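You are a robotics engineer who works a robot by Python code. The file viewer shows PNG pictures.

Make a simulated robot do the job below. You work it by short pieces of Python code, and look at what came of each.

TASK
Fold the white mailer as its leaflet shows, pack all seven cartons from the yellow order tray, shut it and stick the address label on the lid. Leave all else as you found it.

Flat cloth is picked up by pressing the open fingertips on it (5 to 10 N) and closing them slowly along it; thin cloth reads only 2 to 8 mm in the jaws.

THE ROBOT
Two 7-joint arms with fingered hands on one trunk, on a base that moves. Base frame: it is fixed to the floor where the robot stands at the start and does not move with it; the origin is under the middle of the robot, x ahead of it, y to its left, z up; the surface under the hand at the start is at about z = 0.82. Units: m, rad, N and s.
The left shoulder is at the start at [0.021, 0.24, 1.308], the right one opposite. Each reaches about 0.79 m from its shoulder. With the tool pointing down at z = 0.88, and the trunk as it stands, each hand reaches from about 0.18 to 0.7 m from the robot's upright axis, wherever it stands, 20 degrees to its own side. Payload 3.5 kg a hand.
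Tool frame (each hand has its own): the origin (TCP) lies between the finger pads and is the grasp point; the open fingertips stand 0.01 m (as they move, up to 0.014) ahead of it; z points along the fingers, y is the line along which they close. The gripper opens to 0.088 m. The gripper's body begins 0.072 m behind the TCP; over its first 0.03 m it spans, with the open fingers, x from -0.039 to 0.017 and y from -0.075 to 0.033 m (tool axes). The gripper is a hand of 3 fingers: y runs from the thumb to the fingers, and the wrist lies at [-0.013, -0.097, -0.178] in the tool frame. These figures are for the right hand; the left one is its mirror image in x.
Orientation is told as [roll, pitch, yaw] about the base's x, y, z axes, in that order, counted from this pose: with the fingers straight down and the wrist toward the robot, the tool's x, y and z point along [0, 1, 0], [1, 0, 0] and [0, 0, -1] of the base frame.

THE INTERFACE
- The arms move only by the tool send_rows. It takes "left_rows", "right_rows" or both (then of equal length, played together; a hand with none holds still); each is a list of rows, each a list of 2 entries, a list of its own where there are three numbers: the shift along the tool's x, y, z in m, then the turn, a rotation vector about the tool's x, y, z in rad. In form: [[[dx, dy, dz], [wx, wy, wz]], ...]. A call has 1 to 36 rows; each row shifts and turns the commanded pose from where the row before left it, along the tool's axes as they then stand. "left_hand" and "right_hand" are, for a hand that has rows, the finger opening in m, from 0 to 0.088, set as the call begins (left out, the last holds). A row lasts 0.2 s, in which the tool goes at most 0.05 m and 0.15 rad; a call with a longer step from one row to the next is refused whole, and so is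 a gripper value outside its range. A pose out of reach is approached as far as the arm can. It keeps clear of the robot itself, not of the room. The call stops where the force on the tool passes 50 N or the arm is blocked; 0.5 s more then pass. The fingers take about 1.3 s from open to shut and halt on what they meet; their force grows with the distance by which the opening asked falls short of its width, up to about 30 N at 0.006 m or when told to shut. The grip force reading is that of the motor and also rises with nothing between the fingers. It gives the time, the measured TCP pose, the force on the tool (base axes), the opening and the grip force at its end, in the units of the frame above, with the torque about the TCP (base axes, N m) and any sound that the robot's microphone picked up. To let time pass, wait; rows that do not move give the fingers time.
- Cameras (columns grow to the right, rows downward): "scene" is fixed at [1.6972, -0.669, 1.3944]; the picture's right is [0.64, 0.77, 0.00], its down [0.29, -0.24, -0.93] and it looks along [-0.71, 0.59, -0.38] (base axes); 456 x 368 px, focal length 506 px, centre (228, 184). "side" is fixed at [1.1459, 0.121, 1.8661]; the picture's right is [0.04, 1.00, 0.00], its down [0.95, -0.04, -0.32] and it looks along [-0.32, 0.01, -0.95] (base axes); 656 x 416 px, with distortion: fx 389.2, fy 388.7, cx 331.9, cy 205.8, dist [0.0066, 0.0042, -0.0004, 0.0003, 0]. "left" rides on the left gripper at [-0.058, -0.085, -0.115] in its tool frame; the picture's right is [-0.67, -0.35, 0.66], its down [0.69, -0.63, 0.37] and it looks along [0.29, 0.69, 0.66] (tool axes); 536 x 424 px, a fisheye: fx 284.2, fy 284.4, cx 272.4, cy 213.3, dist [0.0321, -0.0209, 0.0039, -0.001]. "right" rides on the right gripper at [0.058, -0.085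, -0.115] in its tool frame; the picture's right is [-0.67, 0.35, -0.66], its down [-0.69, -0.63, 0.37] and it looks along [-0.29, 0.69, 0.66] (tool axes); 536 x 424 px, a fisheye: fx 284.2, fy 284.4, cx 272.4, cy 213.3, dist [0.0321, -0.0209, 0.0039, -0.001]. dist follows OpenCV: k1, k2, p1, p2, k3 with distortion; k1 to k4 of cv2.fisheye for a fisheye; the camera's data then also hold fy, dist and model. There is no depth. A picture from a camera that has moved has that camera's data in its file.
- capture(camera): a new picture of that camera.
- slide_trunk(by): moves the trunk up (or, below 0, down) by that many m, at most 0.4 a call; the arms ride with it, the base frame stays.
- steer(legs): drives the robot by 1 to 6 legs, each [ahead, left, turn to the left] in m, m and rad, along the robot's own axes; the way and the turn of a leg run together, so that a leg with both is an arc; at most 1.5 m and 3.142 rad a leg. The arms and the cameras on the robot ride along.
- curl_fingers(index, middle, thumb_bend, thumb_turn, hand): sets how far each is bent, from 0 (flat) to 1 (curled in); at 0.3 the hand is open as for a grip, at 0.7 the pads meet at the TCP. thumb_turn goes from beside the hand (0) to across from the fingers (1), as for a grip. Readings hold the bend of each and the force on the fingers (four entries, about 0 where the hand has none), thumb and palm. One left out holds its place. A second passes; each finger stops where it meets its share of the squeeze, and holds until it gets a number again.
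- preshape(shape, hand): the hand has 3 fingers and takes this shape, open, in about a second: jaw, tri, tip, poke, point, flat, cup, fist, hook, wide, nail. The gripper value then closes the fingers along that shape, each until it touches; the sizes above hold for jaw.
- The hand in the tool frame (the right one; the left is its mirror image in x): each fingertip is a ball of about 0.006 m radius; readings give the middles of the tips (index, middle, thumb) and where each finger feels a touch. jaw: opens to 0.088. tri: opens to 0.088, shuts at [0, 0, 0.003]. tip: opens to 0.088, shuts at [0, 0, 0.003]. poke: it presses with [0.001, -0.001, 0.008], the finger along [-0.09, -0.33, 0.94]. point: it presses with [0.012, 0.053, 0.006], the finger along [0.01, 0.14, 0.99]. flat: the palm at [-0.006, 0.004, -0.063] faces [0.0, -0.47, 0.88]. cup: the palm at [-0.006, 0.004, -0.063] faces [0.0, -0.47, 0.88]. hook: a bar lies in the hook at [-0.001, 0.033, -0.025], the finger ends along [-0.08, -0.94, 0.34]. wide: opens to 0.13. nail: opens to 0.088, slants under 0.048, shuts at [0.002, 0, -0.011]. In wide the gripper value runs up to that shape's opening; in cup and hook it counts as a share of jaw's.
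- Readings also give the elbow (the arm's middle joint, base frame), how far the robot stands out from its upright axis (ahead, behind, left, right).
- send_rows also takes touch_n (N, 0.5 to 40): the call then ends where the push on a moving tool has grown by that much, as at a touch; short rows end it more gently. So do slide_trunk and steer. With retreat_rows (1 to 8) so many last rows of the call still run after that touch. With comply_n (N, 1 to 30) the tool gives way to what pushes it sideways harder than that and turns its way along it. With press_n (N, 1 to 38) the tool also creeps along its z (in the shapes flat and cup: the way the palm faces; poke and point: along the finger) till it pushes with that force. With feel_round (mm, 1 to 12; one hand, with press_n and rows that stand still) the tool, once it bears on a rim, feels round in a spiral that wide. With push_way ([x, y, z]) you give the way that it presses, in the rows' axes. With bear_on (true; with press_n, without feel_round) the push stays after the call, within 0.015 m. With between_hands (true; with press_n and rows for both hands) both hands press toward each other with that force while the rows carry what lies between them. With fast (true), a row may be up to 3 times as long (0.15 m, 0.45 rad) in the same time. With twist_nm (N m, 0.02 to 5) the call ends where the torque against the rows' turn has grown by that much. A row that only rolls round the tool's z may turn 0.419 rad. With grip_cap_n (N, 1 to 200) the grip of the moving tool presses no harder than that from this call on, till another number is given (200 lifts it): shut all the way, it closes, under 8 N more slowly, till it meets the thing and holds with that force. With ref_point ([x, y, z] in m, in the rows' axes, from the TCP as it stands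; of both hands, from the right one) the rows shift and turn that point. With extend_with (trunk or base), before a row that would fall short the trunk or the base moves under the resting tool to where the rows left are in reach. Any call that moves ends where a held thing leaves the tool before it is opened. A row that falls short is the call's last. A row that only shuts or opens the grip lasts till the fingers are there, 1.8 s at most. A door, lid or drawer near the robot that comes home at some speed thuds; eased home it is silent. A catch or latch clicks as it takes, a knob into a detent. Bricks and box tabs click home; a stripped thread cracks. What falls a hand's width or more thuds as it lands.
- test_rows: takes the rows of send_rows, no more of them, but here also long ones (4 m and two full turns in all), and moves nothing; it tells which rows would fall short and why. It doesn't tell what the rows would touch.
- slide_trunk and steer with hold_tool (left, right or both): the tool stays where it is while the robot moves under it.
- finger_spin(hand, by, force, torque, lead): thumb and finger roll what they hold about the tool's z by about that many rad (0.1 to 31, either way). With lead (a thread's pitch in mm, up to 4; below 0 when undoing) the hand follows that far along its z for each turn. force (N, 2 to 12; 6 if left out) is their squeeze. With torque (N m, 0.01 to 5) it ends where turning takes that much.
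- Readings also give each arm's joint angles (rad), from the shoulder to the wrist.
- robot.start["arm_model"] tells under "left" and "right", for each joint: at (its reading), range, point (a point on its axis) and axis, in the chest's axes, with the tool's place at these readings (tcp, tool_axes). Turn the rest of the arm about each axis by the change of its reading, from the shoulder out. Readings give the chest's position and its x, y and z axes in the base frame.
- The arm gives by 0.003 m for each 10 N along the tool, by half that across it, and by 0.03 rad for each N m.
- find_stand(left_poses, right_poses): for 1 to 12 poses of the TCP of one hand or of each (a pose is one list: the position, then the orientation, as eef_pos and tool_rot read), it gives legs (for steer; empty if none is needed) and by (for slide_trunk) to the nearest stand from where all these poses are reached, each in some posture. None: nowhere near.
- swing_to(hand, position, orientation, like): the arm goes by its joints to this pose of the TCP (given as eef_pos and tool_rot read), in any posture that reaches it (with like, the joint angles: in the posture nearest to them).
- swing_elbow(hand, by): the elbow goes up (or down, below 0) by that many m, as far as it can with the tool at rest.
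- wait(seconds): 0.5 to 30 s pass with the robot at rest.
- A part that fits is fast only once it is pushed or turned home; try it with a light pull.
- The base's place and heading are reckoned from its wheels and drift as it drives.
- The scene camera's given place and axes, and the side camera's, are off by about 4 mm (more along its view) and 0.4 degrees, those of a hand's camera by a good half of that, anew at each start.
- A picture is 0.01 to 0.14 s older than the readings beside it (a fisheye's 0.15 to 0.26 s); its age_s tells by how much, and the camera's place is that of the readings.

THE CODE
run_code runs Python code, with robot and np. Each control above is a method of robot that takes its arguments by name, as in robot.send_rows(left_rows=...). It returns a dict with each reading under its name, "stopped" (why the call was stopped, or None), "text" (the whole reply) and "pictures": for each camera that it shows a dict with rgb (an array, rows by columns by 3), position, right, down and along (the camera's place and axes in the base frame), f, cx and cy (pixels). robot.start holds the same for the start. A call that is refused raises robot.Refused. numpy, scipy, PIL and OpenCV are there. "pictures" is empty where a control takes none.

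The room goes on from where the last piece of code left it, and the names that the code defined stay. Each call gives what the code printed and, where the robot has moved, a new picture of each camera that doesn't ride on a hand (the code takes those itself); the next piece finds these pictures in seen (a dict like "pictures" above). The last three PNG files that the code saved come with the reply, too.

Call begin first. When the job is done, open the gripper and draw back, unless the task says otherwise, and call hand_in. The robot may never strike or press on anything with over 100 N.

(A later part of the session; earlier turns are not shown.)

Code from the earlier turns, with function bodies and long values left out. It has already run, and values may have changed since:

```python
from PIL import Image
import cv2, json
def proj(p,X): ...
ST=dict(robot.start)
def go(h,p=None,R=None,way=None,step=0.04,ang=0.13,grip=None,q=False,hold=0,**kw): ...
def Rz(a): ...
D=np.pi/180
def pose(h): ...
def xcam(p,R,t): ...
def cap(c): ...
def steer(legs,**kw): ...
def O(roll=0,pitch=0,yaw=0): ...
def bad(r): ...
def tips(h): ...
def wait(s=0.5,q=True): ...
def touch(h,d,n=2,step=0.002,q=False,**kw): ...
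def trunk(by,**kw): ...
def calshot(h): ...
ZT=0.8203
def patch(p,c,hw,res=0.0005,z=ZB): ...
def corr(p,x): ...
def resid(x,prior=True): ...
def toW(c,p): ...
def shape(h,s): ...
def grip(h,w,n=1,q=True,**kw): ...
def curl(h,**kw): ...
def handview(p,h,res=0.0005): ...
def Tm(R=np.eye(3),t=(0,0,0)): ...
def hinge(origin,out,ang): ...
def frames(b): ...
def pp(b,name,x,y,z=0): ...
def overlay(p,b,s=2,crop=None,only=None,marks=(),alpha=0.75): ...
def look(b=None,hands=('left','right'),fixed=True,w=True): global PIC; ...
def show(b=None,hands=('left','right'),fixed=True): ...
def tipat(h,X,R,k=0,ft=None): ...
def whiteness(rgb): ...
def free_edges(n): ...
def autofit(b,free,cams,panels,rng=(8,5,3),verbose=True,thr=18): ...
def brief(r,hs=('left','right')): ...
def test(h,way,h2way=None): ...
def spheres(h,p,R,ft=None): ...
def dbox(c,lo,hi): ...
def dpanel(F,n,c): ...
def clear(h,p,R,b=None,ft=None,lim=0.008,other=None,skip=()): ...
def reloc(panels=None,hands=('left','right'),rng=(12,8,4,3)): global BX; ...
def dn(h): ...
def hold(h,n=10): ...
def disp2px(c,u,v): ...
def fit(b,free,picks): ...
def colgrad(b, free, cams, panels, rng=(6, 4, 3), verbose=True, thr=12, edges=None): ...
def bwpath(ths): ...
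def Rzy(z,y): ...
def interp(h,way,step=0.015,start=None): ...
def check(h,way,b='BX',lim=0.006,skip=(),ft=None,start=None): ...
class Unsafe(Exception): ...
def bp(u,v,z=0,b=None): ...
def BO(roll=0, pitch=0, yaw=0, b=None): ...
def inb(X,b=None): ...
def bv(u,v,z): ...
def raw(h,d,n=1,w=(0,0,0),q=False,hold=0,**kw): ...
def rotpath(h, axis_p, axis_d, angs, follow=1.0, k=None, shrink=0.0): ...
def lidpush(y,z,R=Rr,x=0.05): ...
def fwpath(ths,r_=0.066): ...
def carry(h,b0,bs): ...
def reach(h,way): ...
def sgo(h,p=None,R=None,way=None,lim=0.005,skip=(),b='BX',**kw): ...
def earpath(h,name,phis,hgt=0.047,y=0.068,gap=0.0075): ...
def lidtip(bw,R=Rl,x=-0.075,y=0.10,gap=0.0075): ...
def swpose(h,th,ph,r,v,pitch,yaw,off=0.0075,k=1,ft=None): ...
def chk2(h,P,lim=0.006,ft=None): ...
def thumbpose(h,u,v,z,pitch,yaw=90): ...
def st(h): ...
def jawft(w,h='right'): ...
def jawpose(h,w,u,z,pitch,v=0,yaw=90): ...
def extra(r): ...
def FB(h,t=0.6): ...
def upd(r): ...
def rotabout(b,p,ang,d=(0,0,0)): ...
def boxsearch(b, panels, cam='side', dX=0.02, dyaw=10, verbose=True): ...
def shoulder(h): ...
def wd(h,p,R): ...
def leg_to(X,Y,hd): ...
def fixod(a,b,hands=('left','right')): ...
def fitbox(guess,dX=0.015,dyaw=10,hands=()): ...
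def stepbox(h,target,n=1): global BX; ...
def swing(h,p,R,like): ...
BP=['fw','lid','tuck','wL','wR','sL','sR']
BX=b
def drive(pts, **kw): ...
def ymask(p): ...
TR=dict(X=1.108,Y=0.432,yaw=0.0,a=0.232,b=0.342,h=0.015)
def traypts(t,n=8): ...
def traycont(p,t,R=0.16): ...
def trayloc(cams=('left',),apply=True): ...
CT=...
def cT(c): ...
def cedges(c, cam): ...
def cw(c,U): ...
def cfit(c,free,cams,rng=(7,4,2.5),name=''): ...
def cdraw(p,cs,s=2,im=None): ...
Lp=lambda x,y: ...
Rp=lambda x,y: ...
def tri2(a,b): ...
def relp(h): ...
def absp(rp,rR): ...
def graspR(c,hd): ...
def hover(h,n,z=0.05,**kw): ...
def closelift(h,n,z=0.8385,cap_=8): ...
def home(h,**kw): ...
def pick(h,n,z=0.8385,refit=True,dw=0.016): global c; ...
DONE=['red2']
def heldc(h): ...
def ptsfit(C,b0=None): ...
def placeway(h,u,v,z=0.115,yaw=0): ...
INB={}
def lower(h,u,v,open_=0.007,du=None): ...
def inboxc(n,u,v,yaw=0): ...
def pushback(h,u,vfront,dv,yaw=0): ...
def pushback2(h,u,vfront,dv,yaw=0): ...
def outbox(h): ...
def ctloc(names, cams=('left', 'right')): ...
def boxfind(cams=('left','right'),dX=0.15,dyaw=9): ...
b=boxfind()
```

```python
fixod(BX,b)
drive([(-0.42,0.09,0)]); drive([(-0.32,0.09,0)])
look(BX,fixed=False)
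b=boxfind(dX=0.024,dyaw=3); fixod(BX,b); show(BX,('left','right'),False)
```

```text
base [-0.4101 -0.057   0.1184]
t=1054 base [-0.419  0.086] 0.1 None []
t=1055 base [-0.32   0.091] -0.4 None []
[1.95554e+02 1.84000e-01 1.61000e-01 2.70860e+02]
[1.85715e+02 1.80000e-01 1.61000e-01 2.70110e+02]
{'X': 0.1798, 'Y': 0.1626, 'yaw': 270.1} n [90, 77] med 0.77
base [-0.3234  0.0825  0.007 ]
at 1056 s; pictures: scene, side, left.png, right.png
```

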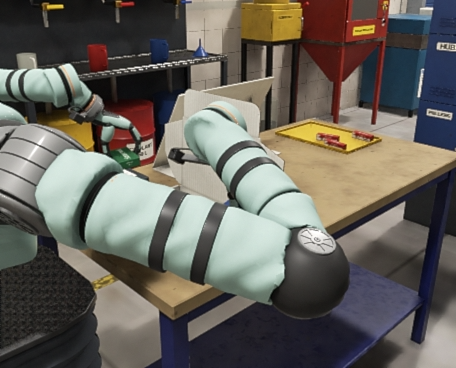

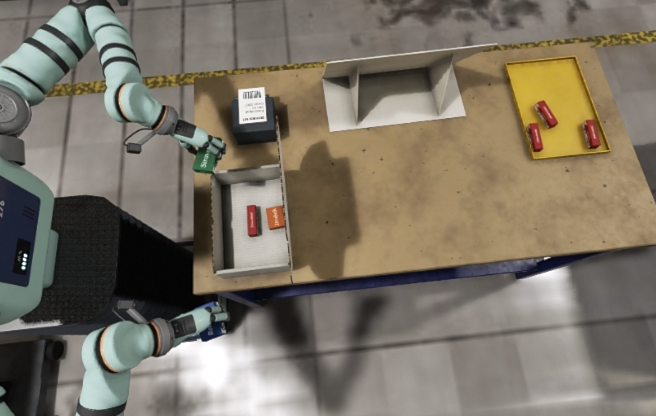

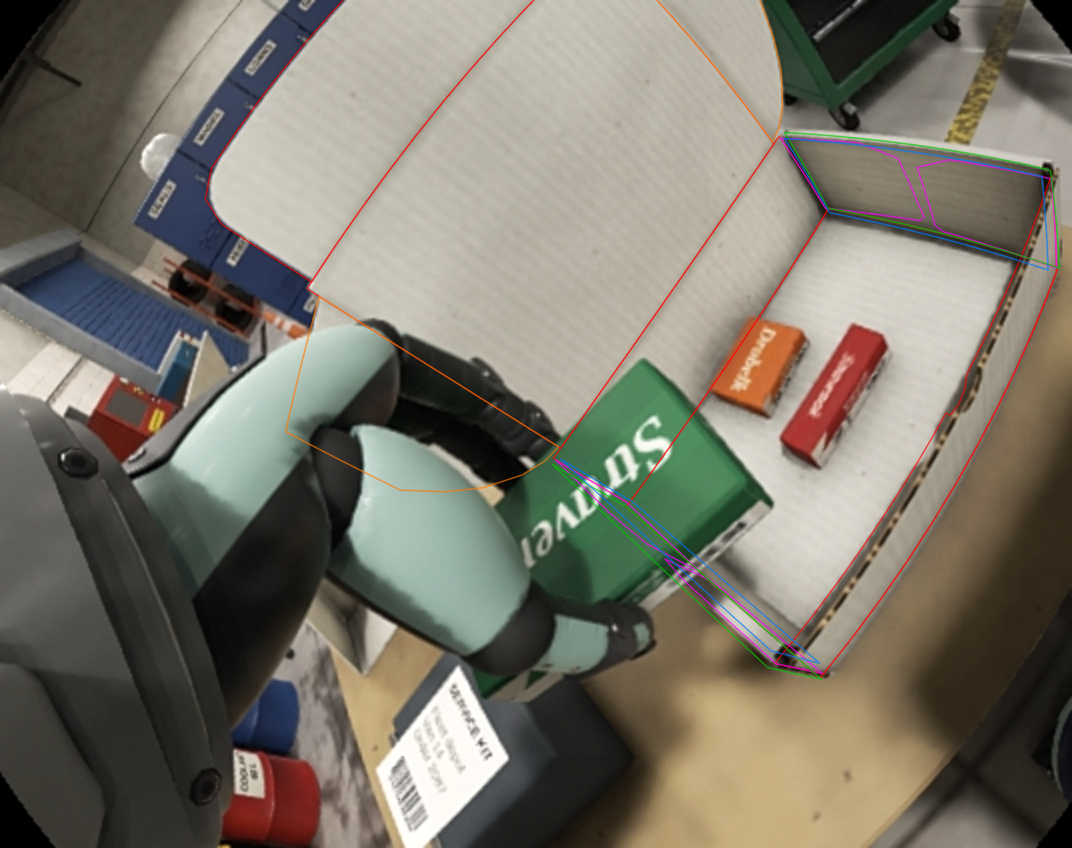

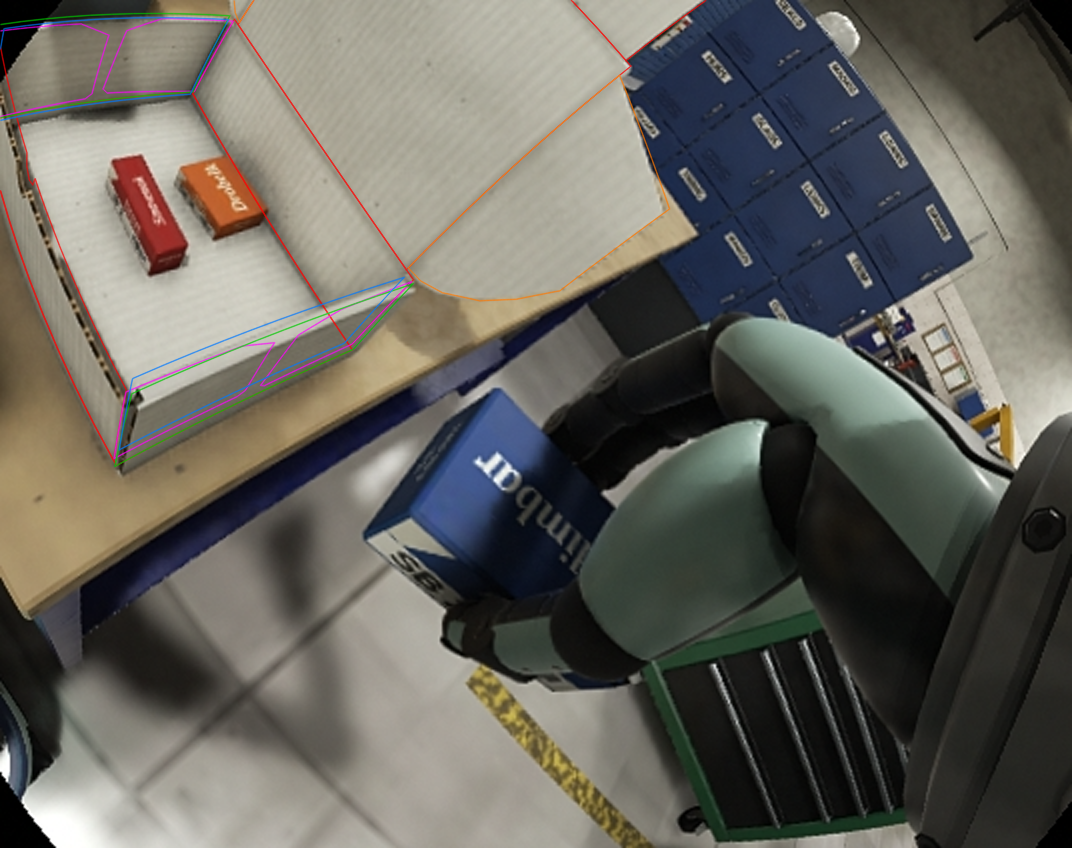

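```python
b=colgrad(BX,['X','Y','yaw','lid'],['left','right'],BP,rng=(6,5,4,3))
fixod(BX,b); BX['lid']=b['lid']
for n in INB:
    c=cfit(inboxc(n,*INB[n]),['X','Y','yaw'],['left','right'],name=n); print(inb([c['X'],c['Y'],ZT]))
print(BO(0,5,0)[:,2])
h='left'
P,R=placeway(h,0.074,0.035)
print(check(h,[(P,R),(np.r_[P[:2],0.838],R)]),reach(h,[(P,R),(np.r_[P[:2],0.835],R)]))
sgo(h,way=[(bp(0.0,0.0,0.17),R),(P,R)],step=0.025,ang=0.08,lim=0.003)
look(BX,hands=('left','right'),fixed=False)
Image.fromarray(cdraw(PIC[h],[heldc(h)],2)).save('held.png')
```

```text
{'X': 0.1758, 'Y': 0.1611, 'yaw': 270.8, 'lid': -2.3} n [92, 76] med 0.67
base [-0.3233  0.0822  0.0076]
orange {'X': 0.2329, 'Y': 0.169, 'yaw': 277.5} [54, 55] 0.38
[-0.007   0.0572  0.    ]
red2 {'X': 0.169, 'Y': 0.1652, 'yaw': 271.2} [58, 50] 0.47
[-0.0042 -0.0068  0.    ]
[-0.08714593 -0.00130797 -0.9961947 ]
{'idxT/base': 5, 'midT/base': 5, 'thmT/base': 6} None
t=1059.0 stop=None
 l p=[0.2132, 0.0871, 0.9347] rpy=[-0.1, -0.1, 0.8] F=[-0.3, 0.1, -0.4] w=0.0433 g=8.3 ff=[4.9, 2.3, 0.0, 0.0, 7.2, 0.0] q=[1.27, 0.46, -1.12, 1.62, 1.18, -1.82, 1.9] el=[0.02, 0.37, 1.1]
at 1060 s; pictures: scene, side, left.png, right.png, held.png
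```

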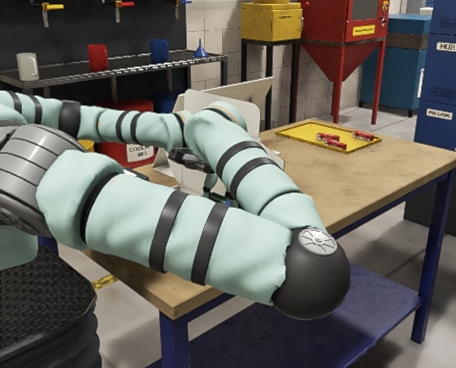

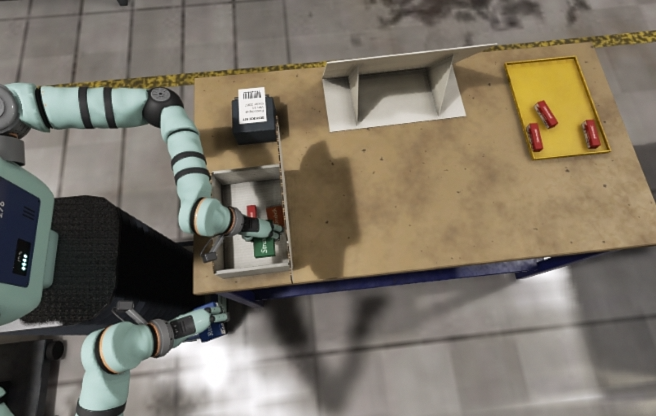

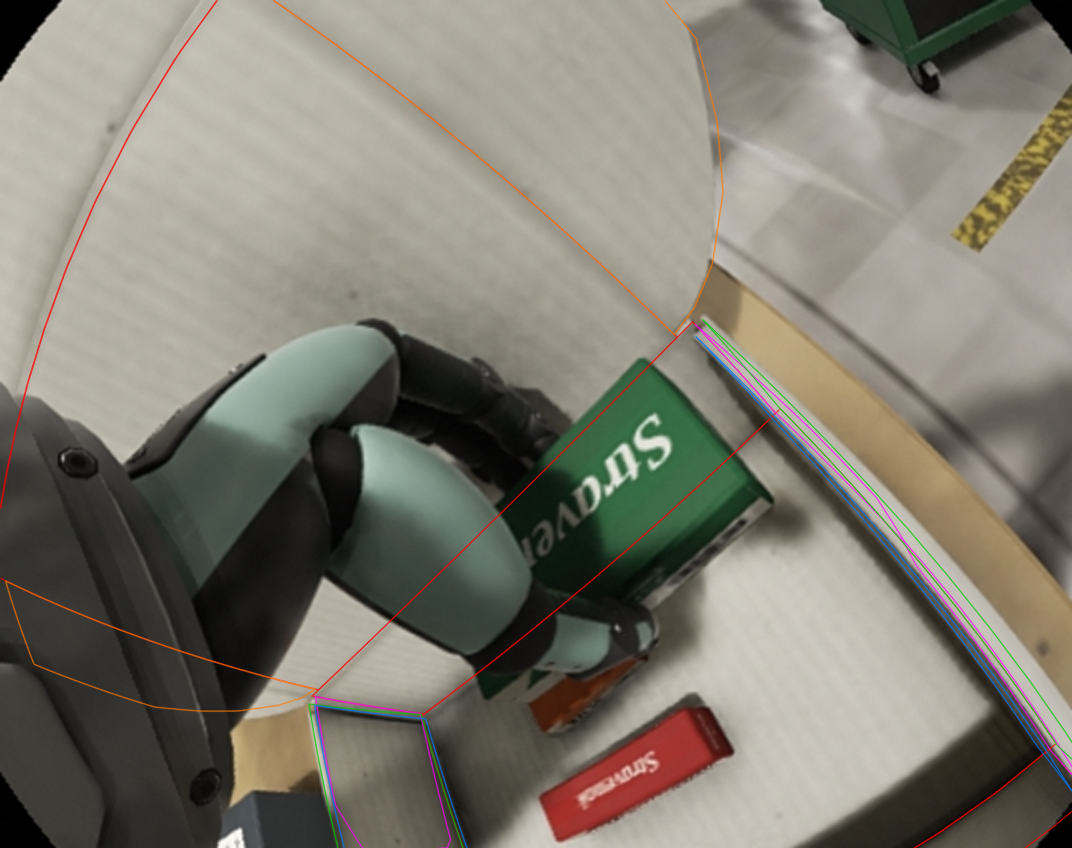

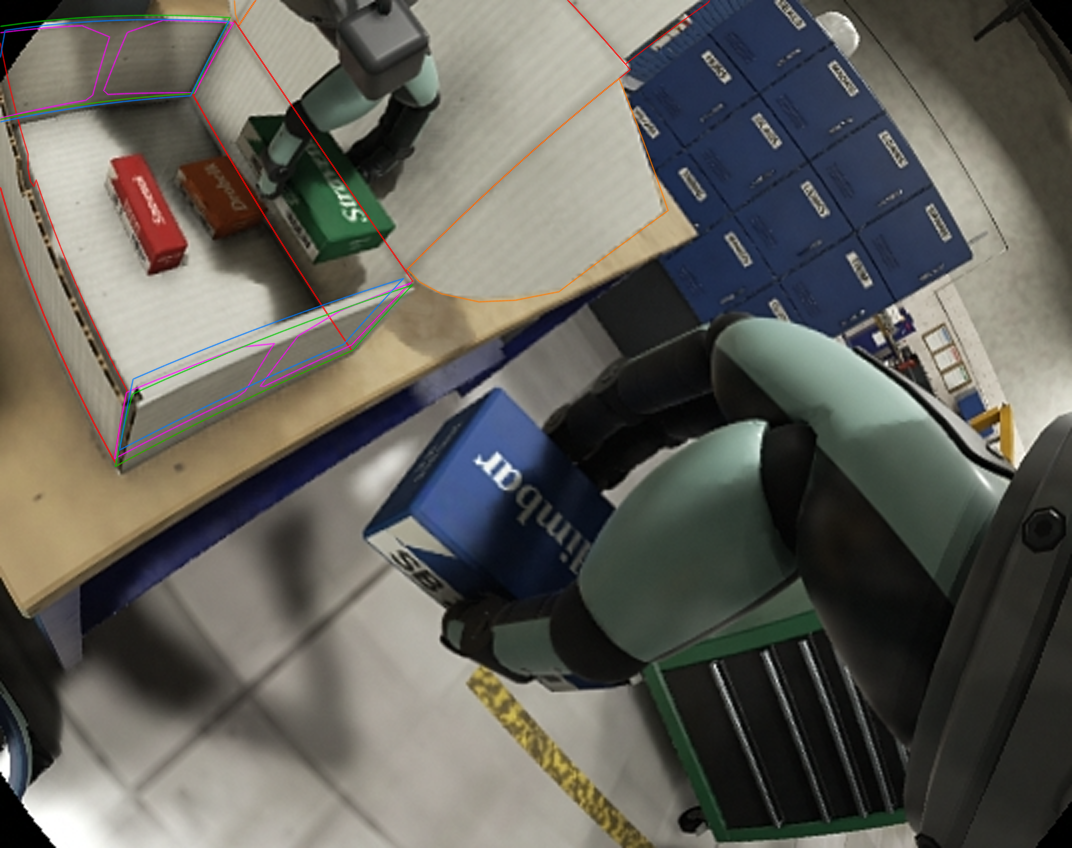

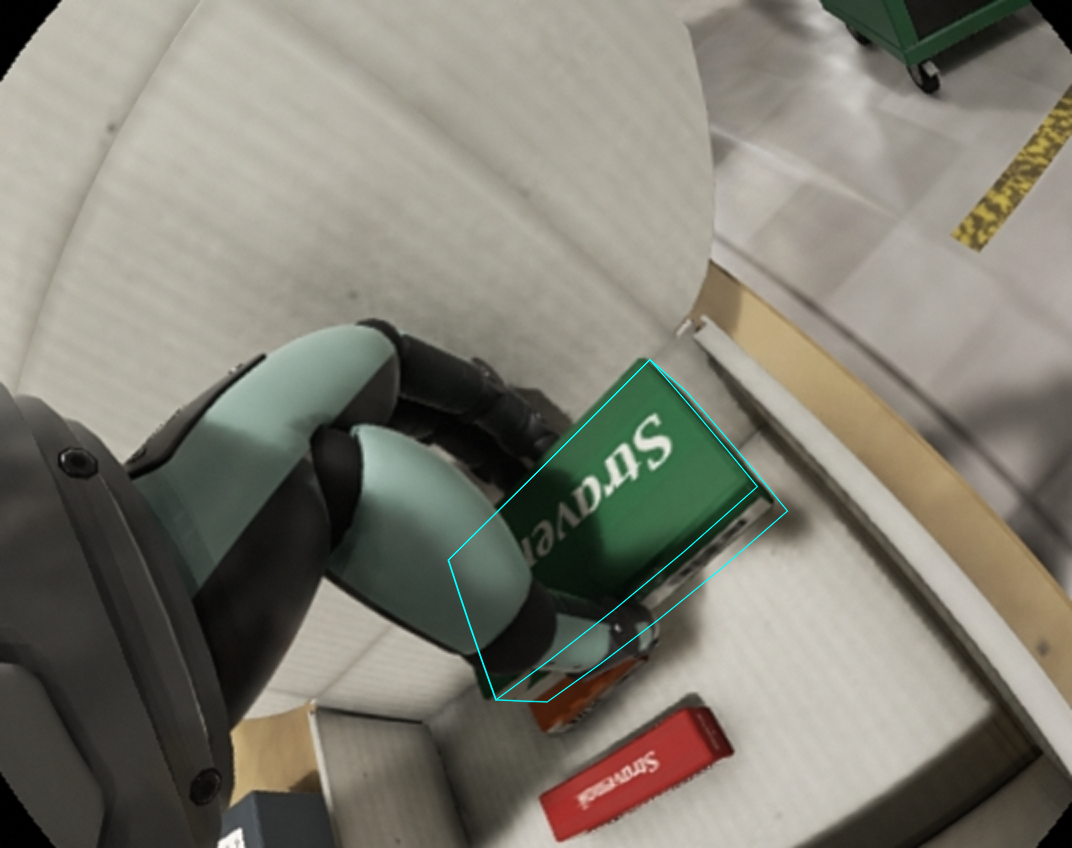

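```python
def inloc(cams=('left','right'),names=None):
    d=[]
    for n in names or INB:
        c0=inboxc(n,*INB[n]); c=cfit(c0,['X','Y','yaw'],list(cams),name=n); d.append([c['X']-c0['X'],c['Y']-c0['Y']])
    m=np.median(np.array(d),0); print(np.round(d,4))
    fixod(BX,dict(BX,X=BX['X']+m[0],Y=BX['Y']+m[1]))
inloc()
b=colgrad(BX,['lid'],['left','right'],['tuck','wL','wR']); BX['lid']=b['lid']
show(BX,('left','right'),False)
```

```text
orange {'X': 0.2322, 'Y': 0.1695, 'yaw': 276.4} [16, 32] 0.28
red2 {'X': 0.1711, 'Y': 0.1676, 'yaw': 275.0} [52, 50] 1.0
[[-0.0069 -0.004 ]
 [-0.0036 -0.0015]]
base [-0.318   0.085   0.0076]
{'lid': 0.5} n [15, 29] med 1.24
at 1060 s; pictures: left.png, right.png
```

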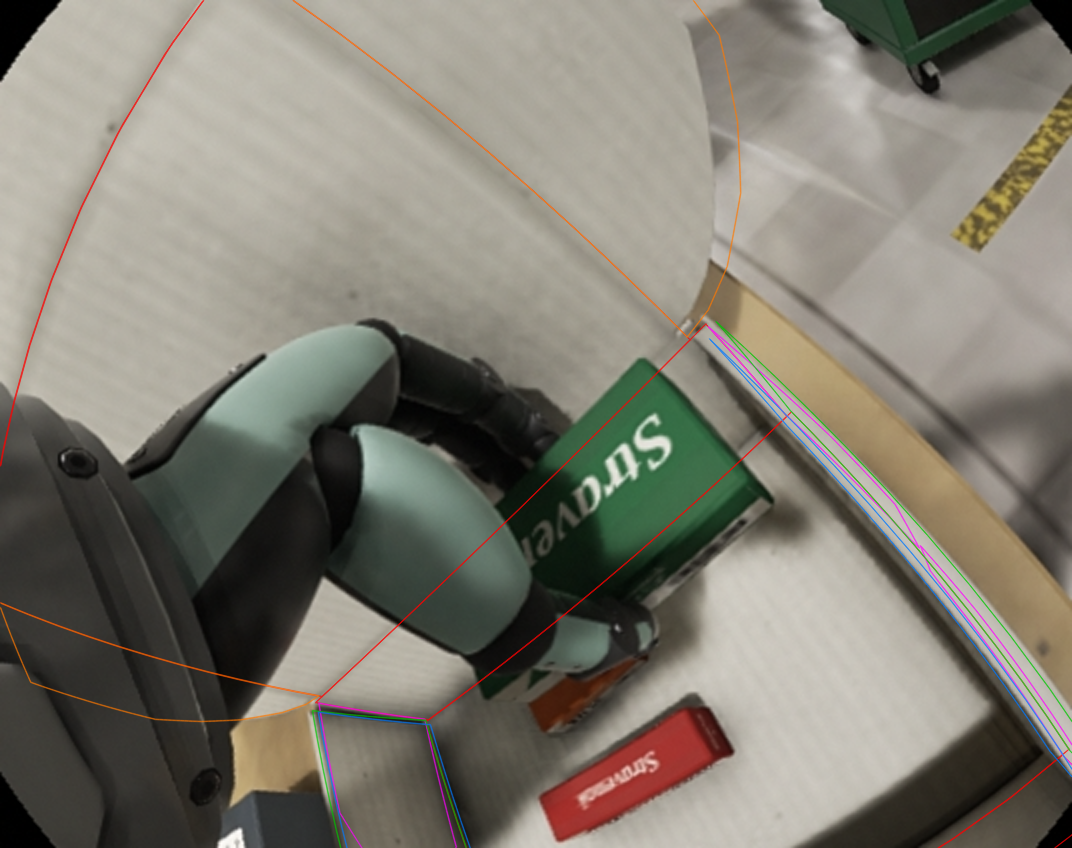

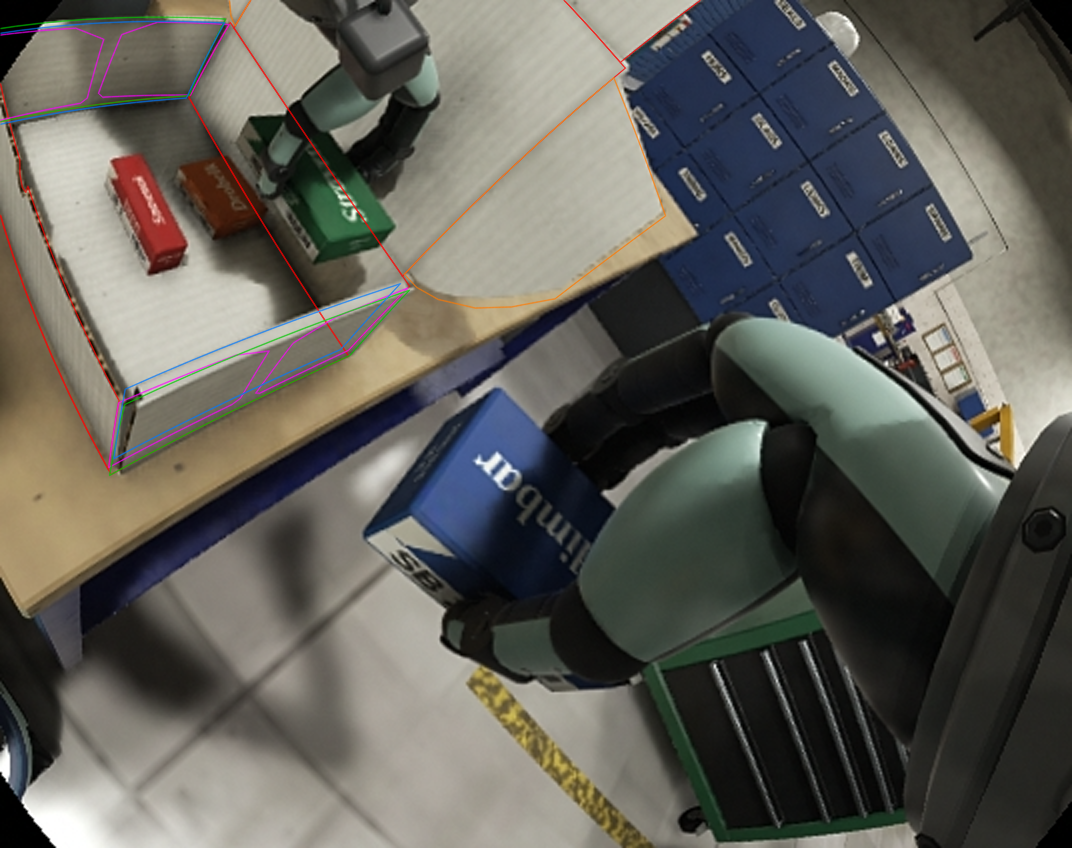

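```python
fixod(BX,dict(BX,X=BX['X']+0.004,Y=BX['Y']+0.002)); BX['lid']=-1.5
c=cfit(inboxc('red2',-0.006,-0.004),['X','Y','yaw'],['left']); print(inb([c['X'],c['Y'],ZT]))
lower('left',0.0735,0.036,open_=0.004)
look(BX,hands=('left','right'),fixed=False)
```

```text
base [-0.322   0.083   0.0076]
 {'X': 0.1705, 'Y': 0.1688, 'yaw': 270.6} [47] 0.22
[-0.0078 -0.0052  0.    ]
green {'X': 0.2162, 'Y': 0.0887, 'yaw': 91.1} [41] 0.22
held at [0.073  0.0392 0.    ] model [0.0738 0.0361 0.    ]
t=1066.6 stop=stopped in row 14 (left hand): the force on the tool changed by as much as was asked; the 
 l p=[0.2139, 0.0874, 0.8372] rpy=[0.1, -0.1, 0.8] F=[0.1, 0.3, 0.0] w=0.0433 g=8.2 ff=[4.8, 2.5, 0.0, 0.1, 7.6, 0.0] q=[1.13, 0.39, -1.21, 1.47, 0.92, -1.58, 1.83] el=[-0.0, 0.36, 1.05]
z 0.8372 expected 0.8371999999999999
0.0532 [0.0, 0.2, 0.0, 0.0, 0.0, 0.0]
at 1072 s; pictures: scene, side, held.png, left.png, right.png
```

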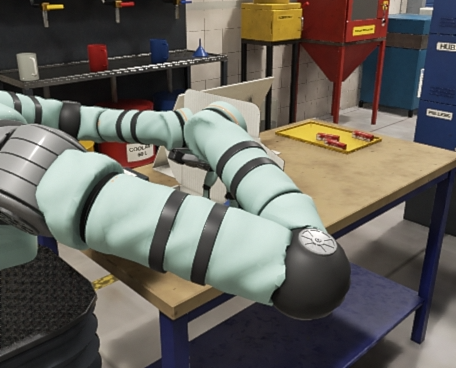

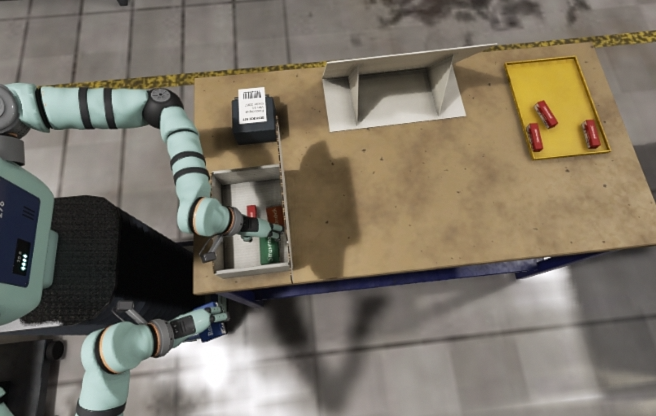

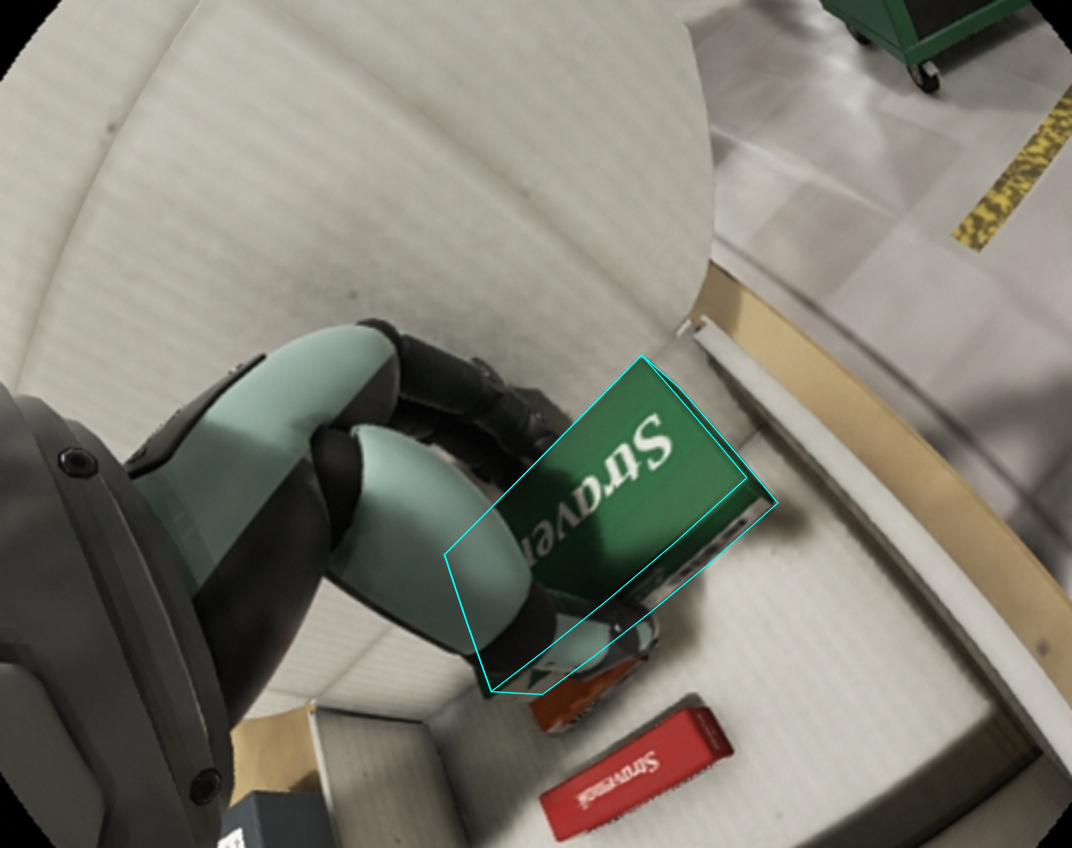

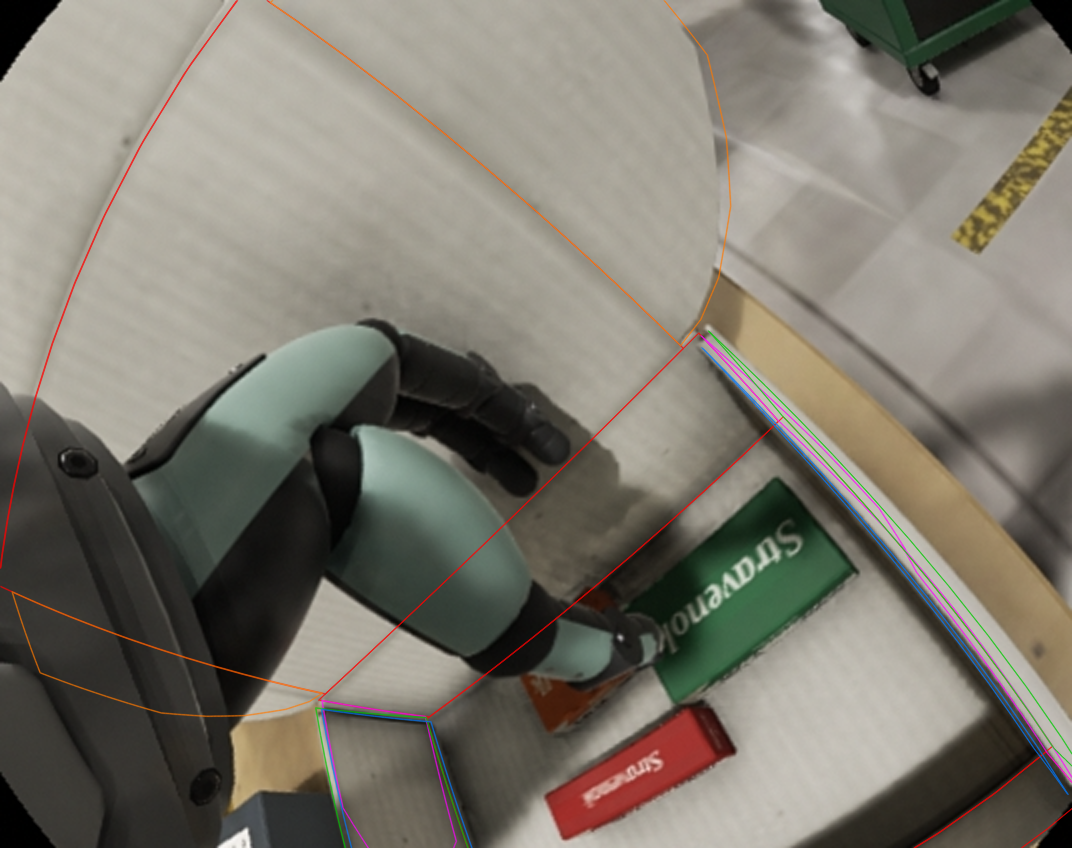

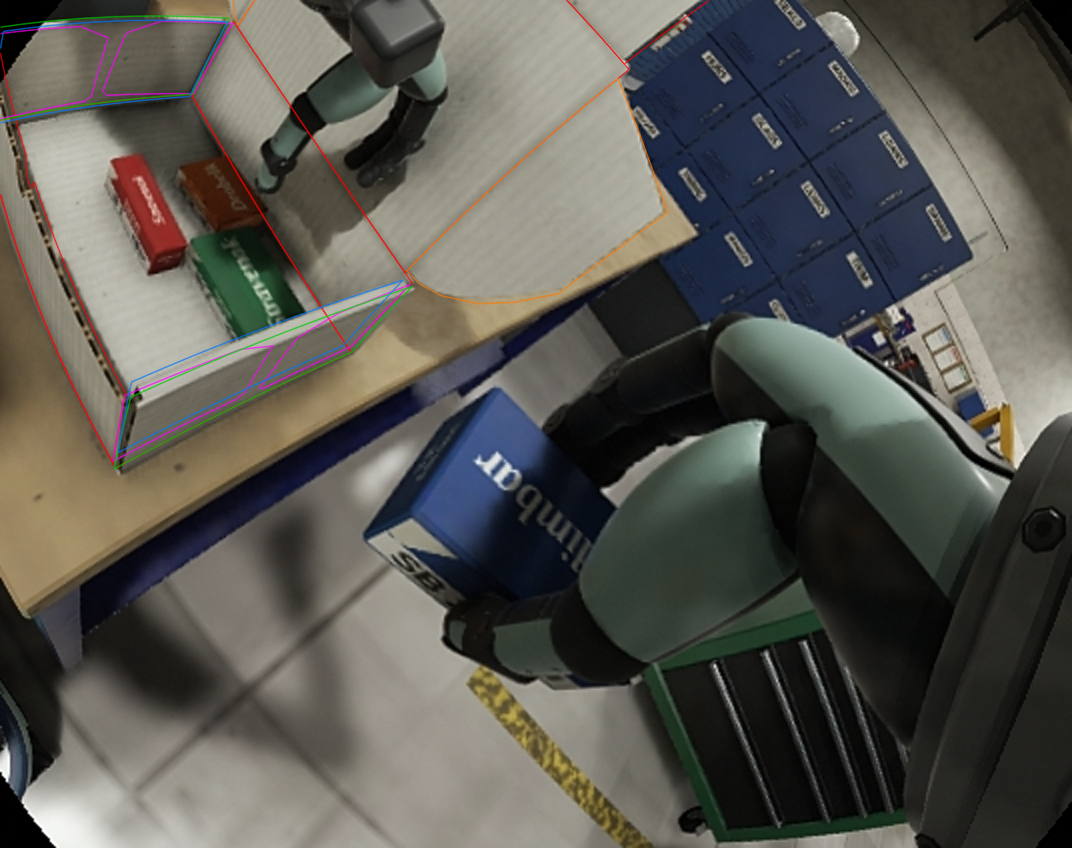

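```python
def nudge(h,n,dv,du=0,H=None):
    c=cfit(inboxc(n,*INB[n]),['X','Y','yaw'],[h],name=n); u,v,_=inb([c['X'],c['Y'],ZT]); print(u,v)
    R=BO(0,0,0); m=1 if h=='right' else -1; u0=u-0.005*m; off=0.040+(CT[n]['H']-0.018)*0.6
    vf=v-CT[n]['W']/2
    sgo(h,way=[(bp(u0,vf-off-0.005,0.10),R),(bp(u0,vf-off-0.005,0.045),R)],step=0.015,q=True,grip=0.03,lim=0.002)
    r=go(h,bp(u0,vf-off-0.005,0.0158),R,step=0.004,touch_n=2.5,q=True)
    if r['stopped']: brief(r,(h,)); raise Unsafe('touch')
    r=go(h,bp(u0+du,vf-off+dv,0.0158),R,step=0.003,touch_n=3)
    raw(h,bv(0,-0.005,0.004),q=True); raw(h,[0,0,0.09],n=4,q=True)
    look(BX,hands=(h,),fixed=False)
    c=cfit(inboxc(n,u+du,v+dv),['X','Y','yaw'],[h],name=n); q=inb([c['X'],c['Y'],ZT]); print(q); INB[n]=(q[0],q[1])
    Image.fromarray(cdraw(PIC[h],[c],2,overlay(PIC[h],BX,2))).save(h+'.png')
nudge('left','green',0.023,du=-0.004)
```

```text
green {'X': 0.2135, 'Y': 0.0865, 'yaw': 271.3} [63] 0.26
0.0752 0.0365
t=1078.7 stop=None
 l p=[0.1692, 0.0851, 0.8364] rpy=[-0.3, 0.4, 0.9] F=[-0.5, -0.3, 0.0] w=0.0308 g=0.0 ff=[0.0, 0.3, 0.0, 0.1, 0.0, 0.0] q=[1.1, 0.42, -1.26, 1.64, 0.95, -1.71, 1.99] el=[-0.01, 0.37, 1.05]
green {'X': 0.2389, 'Y': 0.0849, 'yaw': 266.2} [49] 0.26
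[0.0772 0.0619 0.    ]
at 1081 s; pictures: scene, side, left.png
```

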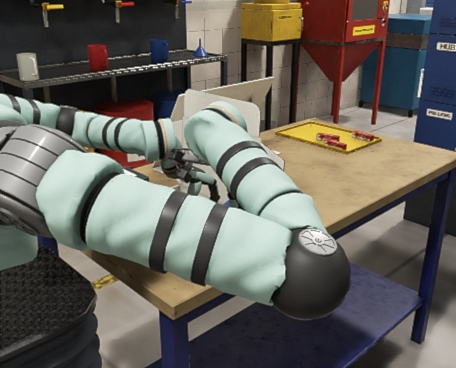

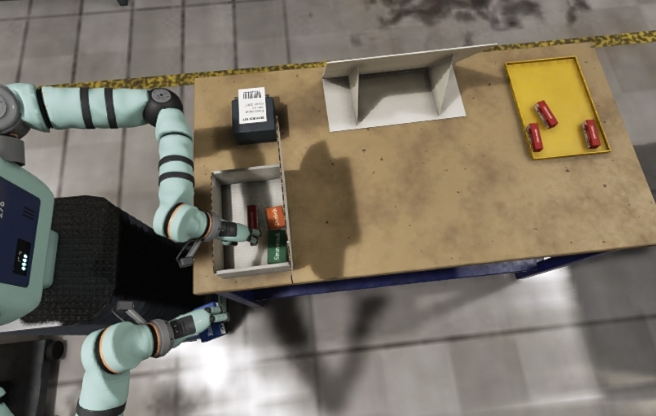

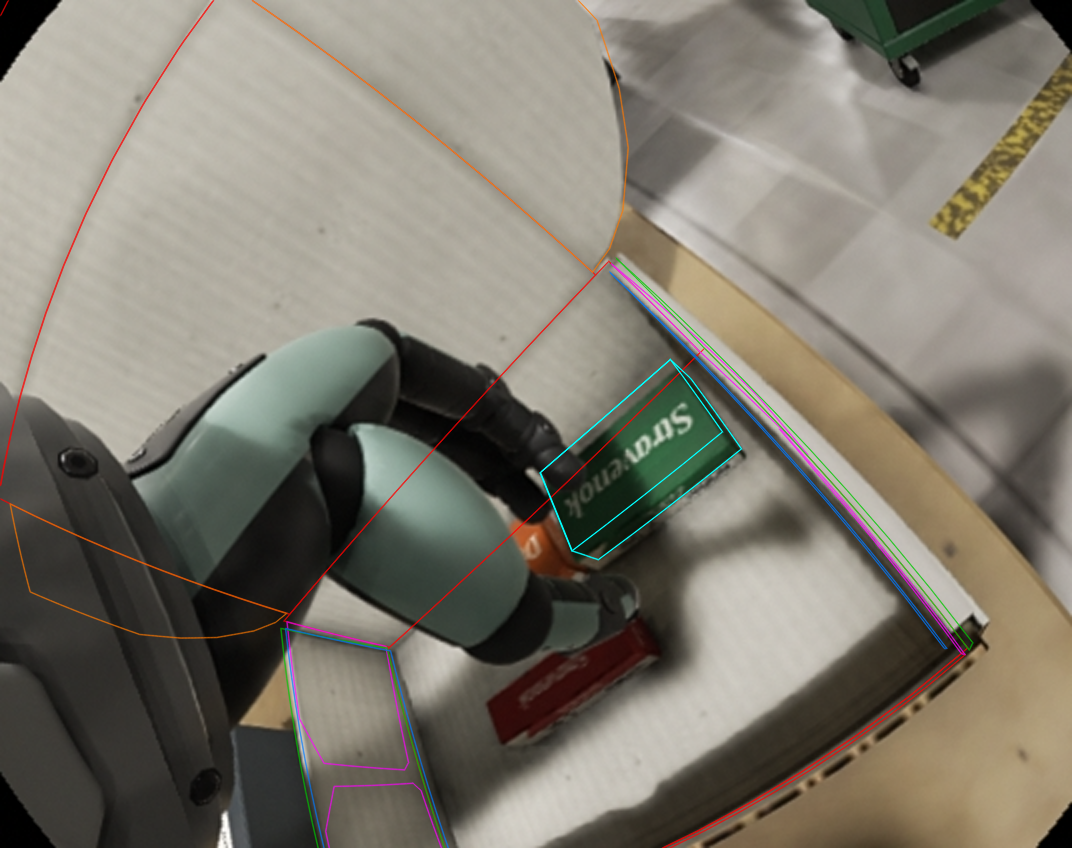

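```python
h='left'; R=BO(0,0,0)
P=bp(0.085,0.052-0.0365,0.06)
print(check(h,[(P,R),(P-[0,0,0.027],R)],ft=jawft(0.06,h) if jawft.__code__.co_argcount>1 else None))
sgo(h,P,R,grip=0.06,step=0.015,q=True,lim=0.002)
r=touch(h,[0,0,-0.03],n=2,step=0.002); print(inb(pose(h)[0]))
r=raw(h,bv(-0.012,0,0),n=8,press_n=3); print(inb(pose(h)[0]))
raw(h,[0,0,0.02],n=2,q=True); go(h,bp(0.07,-0.01,0.11),R,q=True)
look(BX,hands=(h,),fixed=False)
c=cfit(inboxc('green',0.073,0.062,-4),['X','Y','yaw'],[h]); q=inb([c['X'],c['Y'],ZT]); print(q)
Image.fromarray(cdraw(PIC[h],[c],2,overlay(PIC[h],BX,2))).save(h+'.png')
```

```text
{}
t=1086.2 stop=stopped in row 15 (left hand): the force on the tool changed by as much as was asked; the 
 l p=[0.1944, 0.0752, 0.8539] rpy=[-0.2, -0.2, 0.9] F=[-0.6, -1.3, 2.0] w=0.0579 g=0.1 ff=[0.1, 1.3, 0.0, 0.1, 0.0, 0.1] q=[1.14, 0.39, -1.21, 1.57, 0.97, -1.7, 1.93] el=[-0.0, 0.36, 1.05]
[0.0862 0.0173 0.0336]
t=1088.3 stop=None
 l p=[0.1925, 0.0877, 0.8531] rpy=[-0.1, -0.4, 0.7] F=[-0.3, -0.7, 3.2] w=0.0579 g=0.1 ff=[0.0, 3.6, 0.0, 0.1, 0.1, 0.0] q=[1.13, 0.43, -1.21, 1.6, 0.96, -1.69, 1.92] el=[-0.01, 0.37, 1.05]
[0.0737 0.0155 0.0328]
 {'X': 0.2385, 'Y': 0.0875, 'yaw': 266.4} [50] 0.3
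[0.0746 0.0615 0.    ]
at 1091 s; pictures: scene, side, left.png
```

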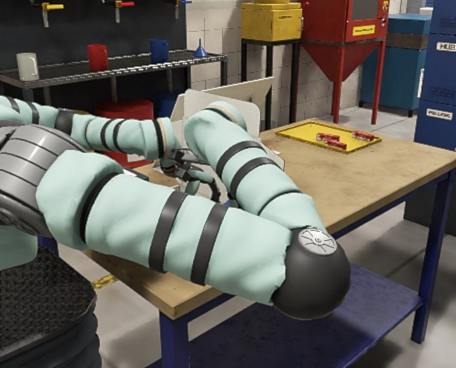

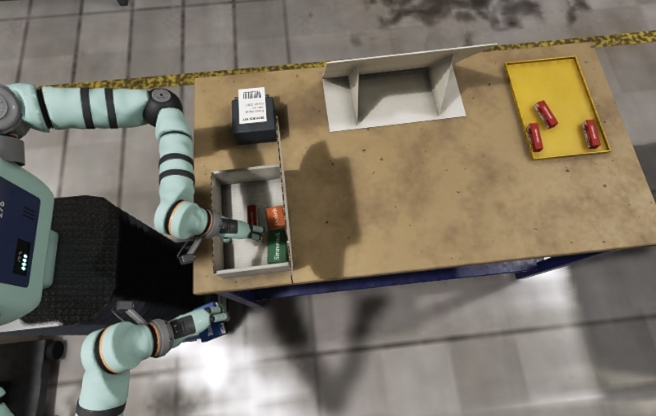

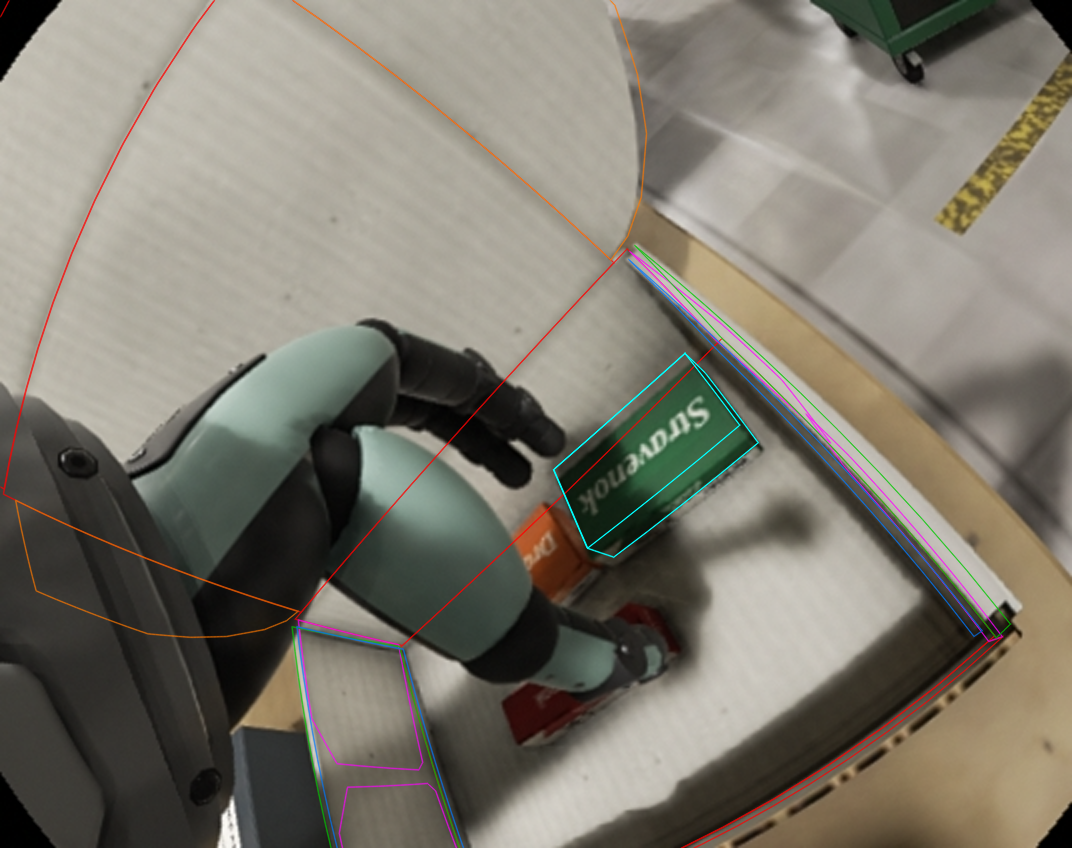

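```python
P=bp(0.095,0.056-0.0365,0.045)
sgo(h,P,R,step=0.015,q=True,lim=0.002)
r=touch(h,[0,0,-0.016],n=2,step=0.002,q=True); print(inb(pose(h)[0]))
for i in range(3):
    r=raw(h,bv(-0.006,0,0),n=3,press_n=3,q=True,hold=3); print(inb(pose(h)[0]),r.get(h+'_mean force'),ST[h+'_fingertips'][1])
raw(h,[0,0,0.02],n=2,q=True); go(h,bp(0.07,-0.01,0.11),R,q=True)
look(BX,hands=(h,),fixed=False)
c=cfit(inboxc('green',0.071,0.062,-4),['X','Y','yaw'],[h]); q=inb([c['X'],c['Y'],ZT]); print(q); INB['green']=(q[0],q[1])
Image.fromarray(cdraw(PIC[h],[c],2,overlay(PIC[h],BX,2))).save(h+'.png')
```

```text
[0.0953 0.0219 0.033 ]
[0.0913 0.0199 0.032 ] [0.63, -0.17, 3.1] [0.009, 0.0361, 0.0035]
[0.0834 0.0198 0.0316] [0.82, -0.29, 3.2] [0.009, 0.0361, 0.0035]
[0.0775 0.0209 0.033 ] [0.9, -0.12, 2.62] [0.0104, 0.0358, 0.0034]
 {'X': 0.2403, 'Y': 0.0891, 'yaw': 266.2} [52] 0.44
[0.073  0.0633 0.    ]
at 1101 s; pictures: scene, side, left.png
```

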